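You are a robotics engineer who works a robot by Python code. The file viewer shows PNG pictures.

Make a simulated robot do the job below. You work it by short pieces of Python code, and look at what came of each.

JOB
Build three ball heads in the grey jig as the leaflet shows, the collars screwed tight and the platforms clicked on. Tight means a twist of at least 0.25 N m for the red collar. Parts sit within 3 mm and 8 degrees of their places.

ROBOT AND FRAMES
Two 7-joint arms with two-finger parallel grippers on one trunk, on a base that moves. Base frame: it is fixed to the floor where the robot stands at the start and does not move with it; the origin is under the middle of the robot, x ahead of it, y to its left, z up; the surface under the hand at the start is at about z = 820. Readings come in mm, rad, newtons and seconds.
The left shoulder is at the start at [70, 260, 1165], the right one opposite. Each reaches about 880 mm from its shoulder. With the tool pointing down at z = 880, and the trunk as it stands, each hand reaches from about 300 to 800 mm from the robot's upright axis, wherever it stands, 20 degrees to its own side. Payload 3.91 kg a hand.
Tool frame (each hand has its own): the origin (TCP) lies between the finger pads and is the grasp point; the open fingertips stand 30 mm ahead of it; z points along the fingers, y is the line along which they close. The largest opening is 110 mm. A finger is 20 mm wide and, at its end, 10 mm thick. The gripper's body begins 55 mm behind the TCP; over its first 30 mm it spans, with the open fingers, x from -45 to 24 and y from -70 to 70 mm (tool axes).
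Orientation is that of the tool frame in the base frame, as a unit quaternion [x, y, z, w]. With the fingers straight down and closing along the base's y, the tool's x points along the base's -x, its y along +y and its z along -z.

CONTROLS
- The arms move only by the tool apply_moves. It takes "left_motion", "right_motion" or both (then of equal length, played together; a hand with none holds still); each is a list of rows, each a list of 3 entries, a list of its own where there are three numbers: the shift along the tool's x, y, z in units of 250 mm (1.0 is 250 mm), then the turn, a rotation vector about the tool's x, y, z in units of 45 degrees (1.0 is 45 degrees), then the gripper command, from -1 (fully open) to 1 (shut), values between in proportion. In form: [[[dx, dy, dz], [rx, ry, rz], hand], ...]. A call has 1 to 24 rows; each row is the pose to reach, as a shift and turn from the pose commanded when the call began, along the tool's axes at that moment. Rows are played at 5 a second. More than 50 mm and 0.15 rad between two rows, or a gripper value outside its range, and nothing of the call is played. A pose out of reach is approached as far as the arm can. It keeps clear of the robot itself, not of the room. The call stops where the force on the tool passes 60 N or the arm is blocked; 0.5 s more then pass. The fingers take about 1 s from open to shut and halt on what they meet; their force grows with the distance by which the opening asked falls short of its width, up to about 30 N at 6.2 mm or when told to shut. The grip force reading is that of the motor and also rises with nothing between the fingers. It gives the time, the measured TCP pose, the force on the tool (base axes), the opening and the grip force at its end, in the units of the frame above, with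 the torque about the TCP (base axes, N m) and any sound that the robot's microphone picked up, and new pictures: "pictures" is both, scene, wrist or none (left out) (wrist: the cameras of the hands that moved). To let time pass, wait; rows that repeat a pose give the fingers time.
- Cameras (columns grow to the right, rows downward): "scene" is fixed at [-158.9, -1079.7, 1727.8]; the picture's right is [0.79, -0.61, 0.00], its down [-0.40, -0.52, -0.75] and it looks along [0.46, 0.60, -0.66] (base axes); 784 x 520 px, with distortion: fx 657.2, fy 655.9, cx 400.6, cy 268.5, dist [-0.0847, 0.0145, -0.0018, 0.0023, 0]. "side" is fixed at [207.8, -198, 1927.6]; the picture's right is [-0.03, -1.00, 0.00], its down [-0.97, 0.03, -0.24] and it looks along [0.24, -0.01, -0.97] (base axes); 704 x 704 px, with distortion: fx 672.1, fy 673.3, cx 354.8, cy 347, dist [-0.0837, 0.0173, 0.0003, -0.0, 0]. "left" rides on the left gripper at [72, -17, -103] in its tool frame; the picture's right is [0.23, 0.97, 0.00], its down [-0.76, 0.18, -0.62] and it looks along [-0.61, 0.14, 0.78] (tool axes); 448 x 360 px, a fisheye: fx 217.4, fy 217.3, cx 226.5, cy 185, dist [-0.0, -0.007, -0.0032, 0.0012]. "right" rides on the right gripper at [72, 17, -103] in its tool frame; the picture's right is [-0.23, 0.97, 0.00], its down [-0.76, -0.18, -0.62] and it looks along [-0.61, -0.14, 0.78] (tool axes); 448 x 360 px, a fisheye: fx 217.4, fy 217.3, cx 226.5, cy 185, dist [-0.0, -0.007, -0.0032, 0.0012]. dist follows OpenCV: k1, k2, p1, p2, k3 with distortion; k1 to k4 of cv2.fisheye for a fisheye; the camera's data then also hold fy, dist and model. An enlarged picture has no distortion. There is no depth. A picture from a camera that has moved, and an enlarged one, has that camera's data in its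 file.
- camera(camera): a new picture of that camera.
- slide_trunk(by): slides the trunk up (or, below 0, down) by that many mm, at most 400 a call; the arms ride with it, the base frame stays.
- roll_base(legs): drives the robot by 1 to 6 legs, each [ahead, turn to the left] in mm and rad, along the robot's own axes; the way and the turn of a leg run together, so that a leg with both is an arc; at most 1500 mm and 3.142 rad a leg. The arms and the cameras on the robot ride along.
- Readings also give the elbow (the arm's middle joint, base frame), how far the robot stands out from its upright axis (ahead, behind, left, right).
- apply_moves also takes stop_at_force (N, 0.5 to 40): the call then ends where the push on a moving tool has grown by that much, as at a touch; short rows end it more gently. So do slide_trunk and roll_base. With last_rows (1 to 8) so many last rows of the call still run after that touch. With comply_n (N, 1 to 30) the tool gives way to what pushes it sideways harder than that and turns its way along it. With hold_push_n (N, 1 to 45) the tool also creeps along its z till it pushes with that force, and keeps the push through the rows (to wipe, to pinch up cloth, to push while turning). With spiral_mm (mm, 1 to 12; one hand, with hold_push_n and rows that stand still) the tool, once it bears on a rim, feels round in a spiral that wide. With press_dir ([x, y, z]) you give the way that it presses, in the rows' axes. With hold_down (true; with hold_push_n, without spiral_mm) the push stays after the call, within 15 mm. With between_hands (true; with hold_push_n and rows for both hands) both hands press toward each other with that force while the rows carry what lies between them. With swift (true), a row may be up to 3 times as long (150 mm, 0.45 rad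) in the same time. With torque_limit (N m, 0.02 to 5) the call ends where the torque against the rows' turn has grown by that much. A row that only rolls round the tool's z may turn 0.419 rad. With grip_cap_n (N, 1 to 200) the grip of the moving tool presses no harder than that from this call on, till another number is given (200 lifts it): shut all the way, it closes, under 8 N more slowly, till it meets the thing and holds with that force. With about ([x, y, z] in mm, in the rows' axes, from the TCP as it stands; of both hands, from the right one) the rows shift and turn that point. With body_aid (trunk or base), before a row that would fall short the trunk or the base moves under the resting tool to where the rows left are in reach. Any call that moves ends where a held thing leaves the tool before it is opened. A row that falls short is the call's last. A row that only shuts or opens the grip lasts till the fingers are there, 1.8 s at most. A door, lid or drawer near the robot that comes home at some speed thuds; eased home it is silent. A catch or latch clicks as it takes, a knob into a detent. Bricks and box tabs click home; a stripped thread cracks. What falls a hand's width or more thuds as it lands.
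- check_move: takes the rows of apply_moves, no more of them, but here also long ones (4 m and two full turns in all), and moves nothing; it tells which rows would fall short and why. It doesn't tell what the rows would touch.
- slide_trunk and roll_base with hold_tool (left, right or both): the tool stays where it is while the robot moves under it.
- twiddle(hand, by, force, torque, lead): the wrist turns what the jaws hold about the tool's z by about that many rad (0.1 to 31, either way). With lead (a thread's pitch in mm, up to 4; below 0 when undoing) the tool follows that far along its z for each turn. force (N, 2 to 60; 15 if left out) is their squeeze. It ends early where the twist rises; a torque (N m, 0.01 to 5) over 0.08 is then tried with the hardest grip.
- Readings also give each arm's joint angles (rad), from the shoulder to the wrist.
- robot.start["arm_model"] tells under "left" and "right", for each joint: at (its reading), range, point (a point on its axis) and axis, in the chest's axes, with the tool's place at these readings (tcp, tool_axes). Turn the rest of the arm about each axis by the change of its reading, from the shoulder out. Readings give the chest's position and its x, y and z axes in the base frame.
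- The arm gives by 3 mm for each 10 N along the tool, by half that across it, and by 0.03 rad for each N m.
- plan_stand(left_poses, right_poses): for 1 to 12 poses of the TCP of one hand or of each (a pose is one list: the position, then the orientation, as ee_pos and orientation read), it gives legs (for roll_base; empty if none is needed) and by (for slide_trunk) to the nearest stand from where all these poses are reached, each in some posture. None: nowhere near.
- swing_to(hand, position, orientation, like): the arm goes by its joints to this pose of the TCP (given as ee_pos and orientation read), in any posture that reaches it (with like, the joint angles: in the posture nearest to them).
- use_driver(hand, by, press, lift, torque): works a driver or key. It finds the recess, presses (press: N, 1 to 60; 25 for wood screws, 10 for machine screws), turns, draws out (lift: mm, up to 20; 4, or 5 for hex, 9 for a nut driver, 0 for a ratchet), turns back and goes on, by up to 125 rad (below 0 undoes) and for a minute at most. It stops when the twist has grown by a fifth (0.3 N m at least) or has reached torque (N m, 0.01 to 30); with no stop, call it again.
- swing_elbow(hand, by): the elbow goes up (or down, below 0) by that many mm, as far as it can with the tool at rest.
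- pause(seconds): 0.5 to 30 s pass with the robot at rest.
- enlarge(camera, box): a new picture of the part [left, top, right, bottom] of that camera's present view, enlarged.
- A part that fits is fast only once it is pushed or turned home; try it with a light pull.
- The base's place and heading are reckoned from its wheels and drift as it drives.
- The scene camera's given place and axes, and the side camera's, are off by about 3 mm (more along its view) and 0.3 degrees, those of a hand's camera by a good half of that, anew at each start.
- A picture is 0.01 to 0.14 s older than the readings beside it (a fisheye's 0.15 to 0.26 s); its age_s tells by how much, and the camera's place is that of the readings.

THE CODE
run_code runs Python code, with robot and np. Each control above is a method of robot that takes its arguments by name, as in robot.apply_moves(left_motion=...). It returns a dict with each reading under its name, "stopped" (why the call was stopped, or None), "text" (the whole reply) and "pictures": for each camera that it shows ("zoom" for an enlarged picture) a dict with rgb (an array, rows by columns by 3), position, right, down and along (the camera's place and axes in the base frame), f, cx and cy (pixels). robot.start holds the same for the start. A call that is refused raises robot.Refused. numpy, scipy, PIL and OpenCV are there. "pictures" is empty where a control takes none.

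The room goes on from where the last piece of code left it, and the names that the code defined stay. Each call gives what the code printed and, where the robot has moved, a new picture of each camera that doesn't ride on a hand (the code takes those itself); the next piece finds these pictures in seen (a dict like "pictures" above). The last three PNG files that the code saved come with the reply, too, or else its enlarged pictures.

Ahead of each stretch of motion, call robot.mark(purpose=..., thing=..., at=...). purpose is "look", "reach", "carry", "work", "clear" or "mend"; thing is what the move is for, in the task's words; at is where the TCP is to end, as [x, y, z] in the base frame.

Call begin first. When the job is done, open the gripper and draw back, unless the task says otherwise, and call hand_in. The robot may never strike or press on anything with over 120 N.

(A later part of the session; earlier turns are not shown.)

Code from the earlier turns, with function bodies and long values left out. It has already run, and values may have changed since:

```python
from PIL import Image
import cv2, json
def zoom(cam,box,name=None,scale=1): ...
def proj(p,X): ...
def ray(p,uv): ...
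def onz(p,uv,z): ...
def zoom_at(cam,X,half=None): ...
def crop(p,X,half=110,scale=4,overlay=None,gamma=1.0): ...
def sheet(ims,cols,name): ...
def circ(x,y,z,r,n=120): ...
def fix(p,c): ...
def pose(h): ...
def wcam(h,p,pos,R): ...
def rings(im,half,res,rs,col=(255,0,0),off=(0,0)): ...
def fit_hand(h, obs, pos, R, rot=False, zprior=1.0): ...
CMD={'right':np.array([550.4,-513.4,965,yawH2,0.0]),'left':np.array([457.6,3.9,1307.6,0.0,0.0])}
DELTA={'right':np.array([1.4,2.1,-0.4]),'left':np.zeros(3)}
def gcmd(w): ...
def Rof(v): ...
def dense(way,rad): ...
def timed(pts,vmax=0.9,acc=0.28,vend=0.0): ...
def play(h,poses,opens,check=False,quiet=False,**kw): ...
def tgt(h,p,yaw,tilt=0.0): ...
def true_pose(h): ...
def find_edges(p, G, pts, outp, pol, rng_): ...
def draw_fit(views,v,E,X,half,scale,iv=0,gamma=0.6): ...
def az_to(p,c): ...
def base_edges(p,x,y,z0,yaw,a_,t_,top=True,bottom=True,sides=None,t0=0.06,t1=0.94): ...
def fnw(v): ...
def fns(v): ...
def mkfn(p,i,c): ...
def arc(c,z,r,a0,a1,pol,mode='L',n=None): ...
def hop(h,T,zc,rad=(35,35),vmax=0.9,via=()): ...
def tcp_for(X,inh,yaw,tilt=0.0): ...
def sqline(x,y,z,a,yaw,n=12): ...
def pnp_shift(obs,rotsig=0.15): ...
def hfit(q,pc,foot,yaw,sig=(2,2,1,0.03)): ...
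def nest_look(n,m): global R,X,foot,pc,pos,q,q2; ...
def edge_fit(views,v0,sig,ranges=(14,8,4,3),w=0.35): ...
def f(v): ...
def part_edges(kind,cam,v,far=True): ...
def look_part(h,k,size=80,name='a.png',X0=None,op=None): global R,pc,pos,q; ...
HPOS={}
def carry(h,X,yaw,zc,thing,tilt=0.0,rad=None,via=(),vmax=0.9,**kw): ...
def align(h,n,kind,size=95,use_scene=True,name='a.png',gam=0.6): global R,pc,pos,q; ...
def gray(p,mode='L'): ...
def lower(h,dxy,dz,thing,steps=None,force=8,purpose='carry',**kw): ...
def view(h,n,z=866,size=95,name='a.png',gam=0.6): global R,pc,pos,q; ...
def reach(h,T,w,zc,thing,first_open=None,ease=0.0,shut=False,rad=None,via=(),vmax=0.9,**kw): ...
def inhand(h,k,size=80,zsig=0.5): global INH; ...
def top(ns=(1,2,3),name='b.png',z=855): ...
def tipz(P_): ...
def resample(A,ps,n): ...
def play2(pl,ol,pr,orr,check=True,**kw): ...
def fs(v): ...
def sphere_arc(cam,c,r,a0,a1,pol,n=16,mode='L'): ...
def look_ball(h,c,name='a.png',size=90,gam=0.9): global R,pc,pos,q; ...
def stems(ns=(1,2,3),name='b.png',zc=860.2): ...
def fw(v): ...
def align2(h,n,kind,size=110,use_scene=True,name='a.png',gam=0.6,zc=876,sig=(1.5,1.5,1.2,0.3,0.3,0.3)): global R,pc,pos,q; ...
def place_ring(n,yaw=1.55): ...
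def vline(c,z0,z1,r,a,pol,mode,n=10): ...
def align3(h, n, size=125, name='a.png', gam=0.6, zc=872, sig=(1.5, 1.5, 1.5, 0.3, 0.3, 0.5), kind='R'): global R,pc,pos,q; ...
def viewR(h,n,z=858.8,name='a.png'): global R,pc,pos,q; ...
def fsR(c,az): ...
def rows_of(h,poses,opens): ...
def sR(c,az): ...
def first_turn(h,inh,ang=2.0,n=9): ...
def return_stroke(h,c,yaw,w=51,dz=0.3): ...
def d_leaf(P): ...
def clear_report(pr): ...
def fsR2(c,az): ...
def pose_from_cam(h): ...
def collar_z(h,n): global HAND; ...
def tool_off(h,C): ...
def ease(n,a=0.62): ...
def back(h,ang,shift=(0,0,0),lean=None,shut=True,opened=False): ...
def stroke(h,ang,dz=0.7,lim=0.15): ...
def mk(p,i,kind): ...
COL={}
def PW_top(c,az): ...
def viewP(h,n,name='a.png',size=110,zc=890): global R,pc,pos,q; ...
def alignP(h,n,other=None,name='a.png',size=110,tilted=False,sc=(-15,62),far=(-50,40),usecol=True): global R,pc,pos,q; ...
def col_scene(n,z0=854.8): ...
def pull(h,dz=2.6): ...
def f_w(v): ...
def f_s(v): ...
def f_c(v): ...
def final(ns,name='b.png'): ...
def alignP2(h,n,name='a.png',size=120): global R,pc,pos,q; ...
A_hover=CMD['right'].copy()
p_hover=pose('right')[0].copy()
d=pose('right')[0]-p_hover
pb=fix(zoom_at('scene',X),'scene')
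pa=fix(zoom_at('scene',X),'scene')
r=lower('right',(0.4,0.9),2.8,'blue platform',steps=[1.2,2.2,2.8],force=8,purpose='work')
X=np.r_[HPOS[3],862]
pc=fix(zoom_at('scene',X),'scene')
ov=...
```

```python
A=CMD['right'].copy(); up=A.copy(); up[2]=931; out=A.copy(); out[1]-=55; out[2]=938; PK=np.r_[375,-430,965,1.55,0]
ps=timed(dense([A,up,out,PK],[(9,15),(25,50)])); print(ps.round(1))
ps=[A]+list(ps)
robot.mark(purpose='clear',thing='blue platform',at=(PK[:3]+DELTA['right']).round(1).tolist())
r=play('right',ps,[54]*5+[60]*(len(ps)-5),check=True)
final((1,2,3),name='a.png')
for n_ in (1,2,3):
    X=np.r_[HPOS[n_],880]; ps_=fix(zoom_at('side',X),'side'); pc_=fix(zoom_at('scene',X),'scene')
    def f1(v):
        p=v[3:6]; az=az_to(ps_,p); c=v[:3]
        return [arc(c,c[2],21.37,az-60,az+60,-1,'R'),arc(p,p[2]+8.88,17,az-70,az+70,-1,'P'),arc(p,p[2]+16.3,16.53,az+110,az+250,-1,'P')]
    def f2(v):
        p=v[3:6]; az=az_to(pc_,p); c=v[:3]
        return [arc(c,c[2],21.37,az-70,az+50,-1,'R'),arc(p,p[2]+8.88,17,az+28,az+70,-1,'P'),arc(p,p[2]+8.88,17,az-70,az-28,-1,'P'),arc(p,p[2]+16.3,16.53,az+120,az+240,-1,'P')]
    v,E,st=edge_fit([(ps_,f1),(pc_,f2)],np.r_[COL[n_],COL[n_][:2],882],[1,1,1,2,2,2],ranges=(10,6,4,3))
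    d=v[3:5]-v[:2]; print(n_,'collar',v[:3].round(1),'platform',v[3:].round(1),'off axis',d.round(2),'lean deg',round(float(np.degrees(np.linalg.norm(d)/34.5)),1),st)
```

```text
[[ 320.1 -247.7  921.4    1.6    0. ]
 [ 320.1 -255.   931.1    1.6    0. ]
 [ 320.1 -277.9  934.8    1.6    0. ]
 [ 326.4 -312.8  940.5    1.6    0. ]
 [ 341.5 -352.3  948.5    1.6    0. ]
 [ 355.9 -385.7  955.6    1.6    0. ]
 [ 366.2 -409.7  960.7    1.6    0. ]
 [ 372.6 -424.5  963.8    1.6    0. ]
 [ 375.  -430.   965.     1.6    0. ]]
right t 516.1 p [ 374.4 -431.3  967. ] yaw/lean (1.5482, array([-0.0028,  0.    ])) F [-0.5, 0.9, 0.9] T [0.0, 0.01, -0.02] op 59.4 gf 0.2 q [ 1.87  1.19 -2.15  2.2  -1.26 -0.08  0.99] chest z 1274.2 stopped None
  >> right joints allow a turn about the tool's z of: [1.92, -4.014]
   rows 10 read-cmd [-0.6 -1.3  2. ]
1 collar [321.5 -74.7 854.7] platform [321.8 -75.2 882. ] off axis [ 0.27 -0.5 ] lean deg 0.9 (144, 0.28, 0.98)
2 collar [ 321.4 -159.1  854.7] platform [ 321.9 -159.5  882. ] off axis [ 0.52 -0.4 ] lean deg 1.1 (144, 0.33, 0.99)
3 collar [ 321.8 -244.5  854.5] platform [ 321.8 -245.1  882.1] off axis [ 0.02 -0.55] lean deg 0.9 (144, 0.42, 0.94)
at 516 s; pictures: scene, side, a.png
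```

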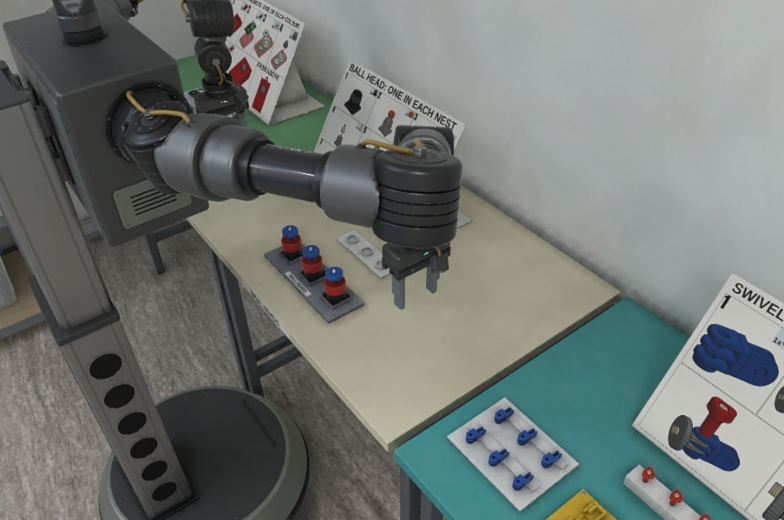

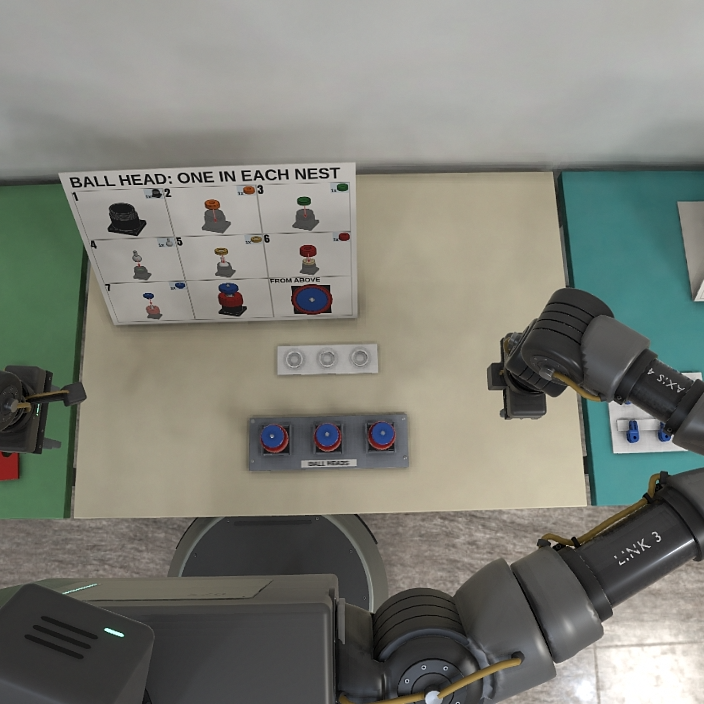

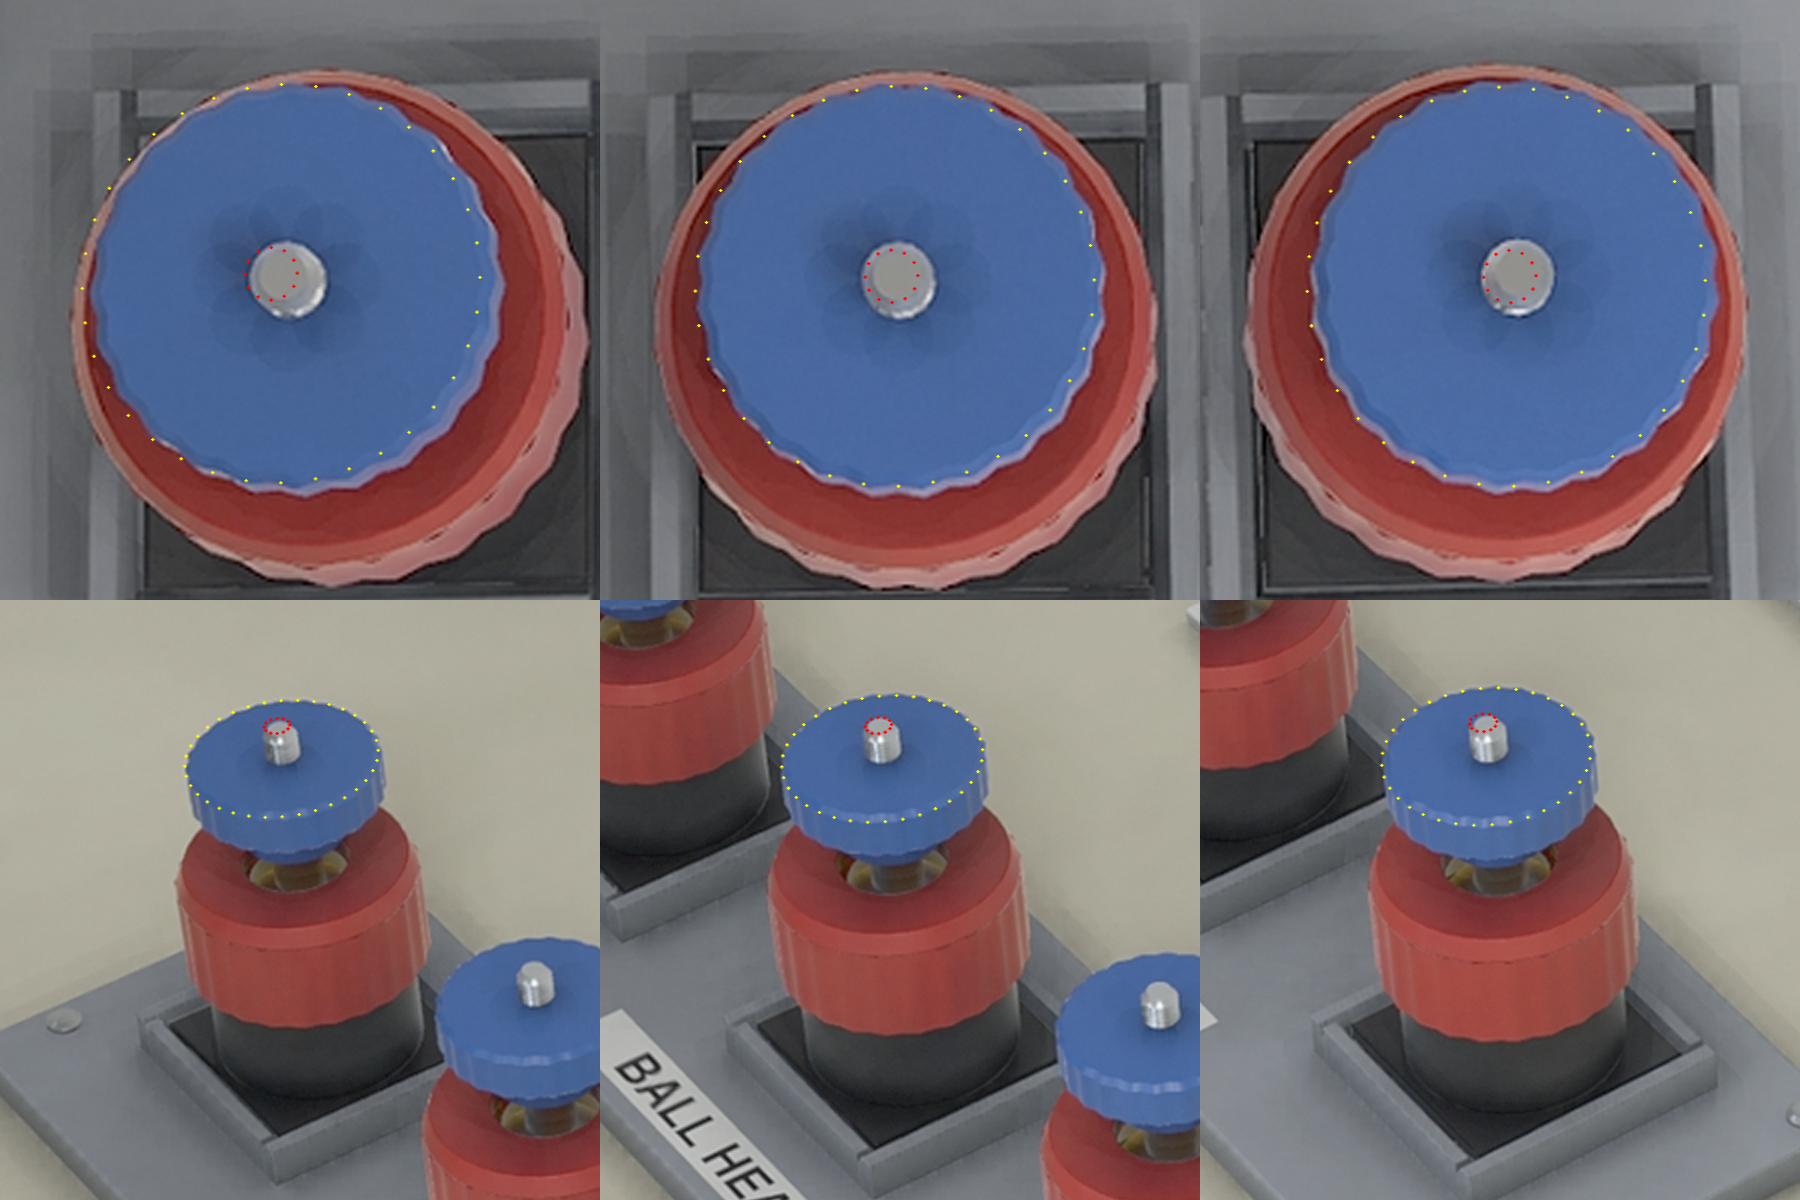

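```python
pz=fix(zoom('side',[172,240,288,356]),'side')
a=np.array([530,0,820.]); u=np.array([159,0,263.]); u/=np.linalg.norm(u); nrm=np.cross(u,[0,1,0])
w_=ray(pz,proj(pz,onz(fix(robot.camera(camera='side')['pictures']['side'],'side'),[230,299],870))[0]); o=np.array(pz['position']); c=o+w_*((a-o)@nrm)/(w_@nrm)
s=np.linspace(-45,45,1000); G=c[None,None,:]+(-s)[:,None,None]*u+(-s)[None,:,None]*np.array([0,1,0])
uv=proj(pz,G.reshape(-1,3)).reshape(1000,1000,2).astype(np.float32)
im=cv2.remap(pz['rgb'],uv[...,0],uv[...,1],cv2.INTER_CUBIC); Image.fromarray((255*(im/255.)**0.6).astype(np.uint8)).save('a.png')
now=robot.camera(camera='side')['pictures']['side']['rgb']; st0=robot.start['pictures']['side']['rgb']
sheet([st0,now],2,'b.png')
```

```text
at 516 s; pictures: a.png, b.png
```

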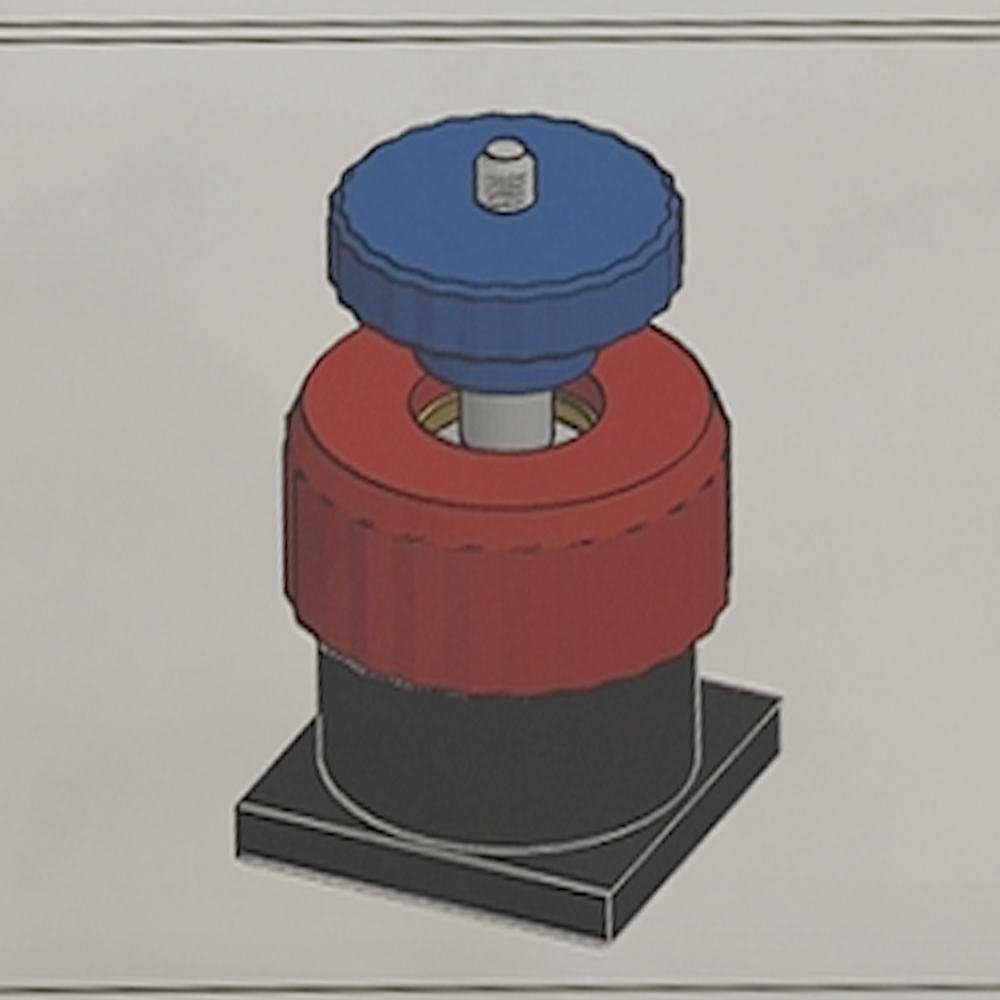

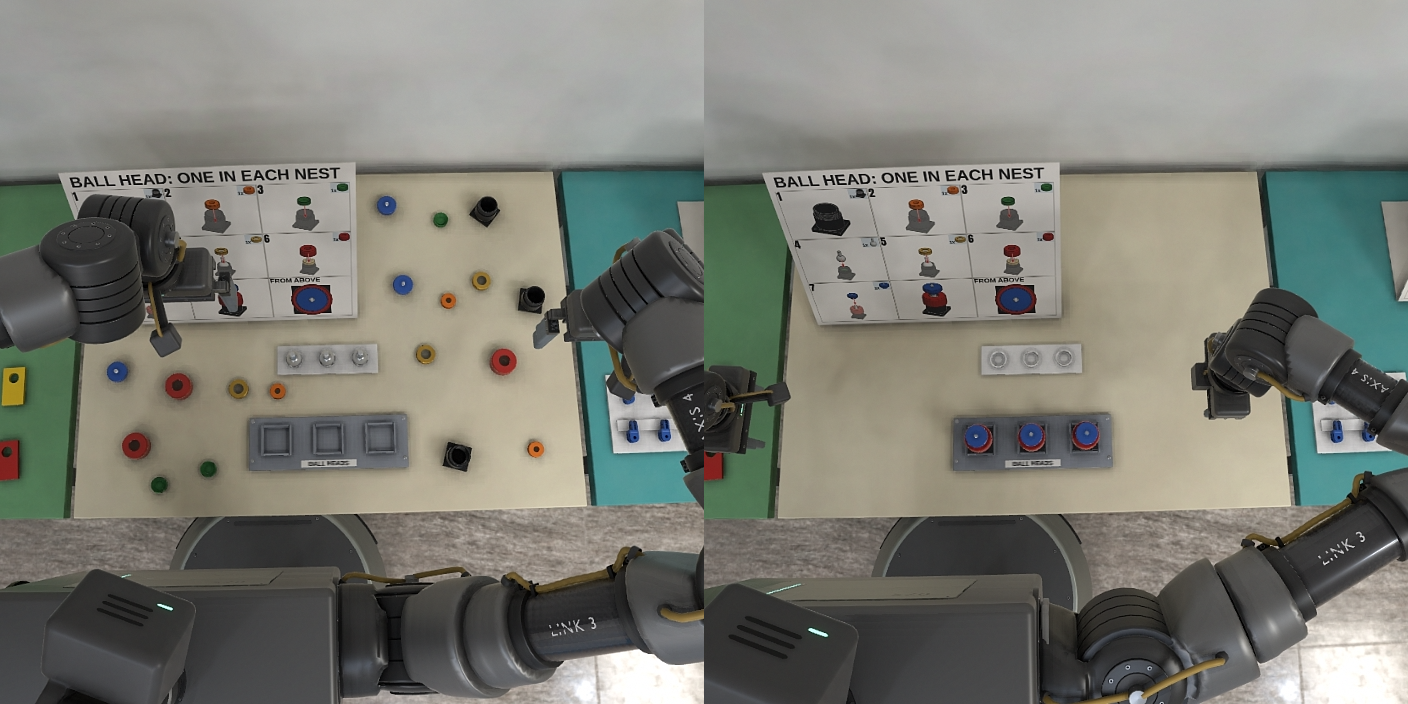

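Request:
hand_in()

```text
Handed in.
```

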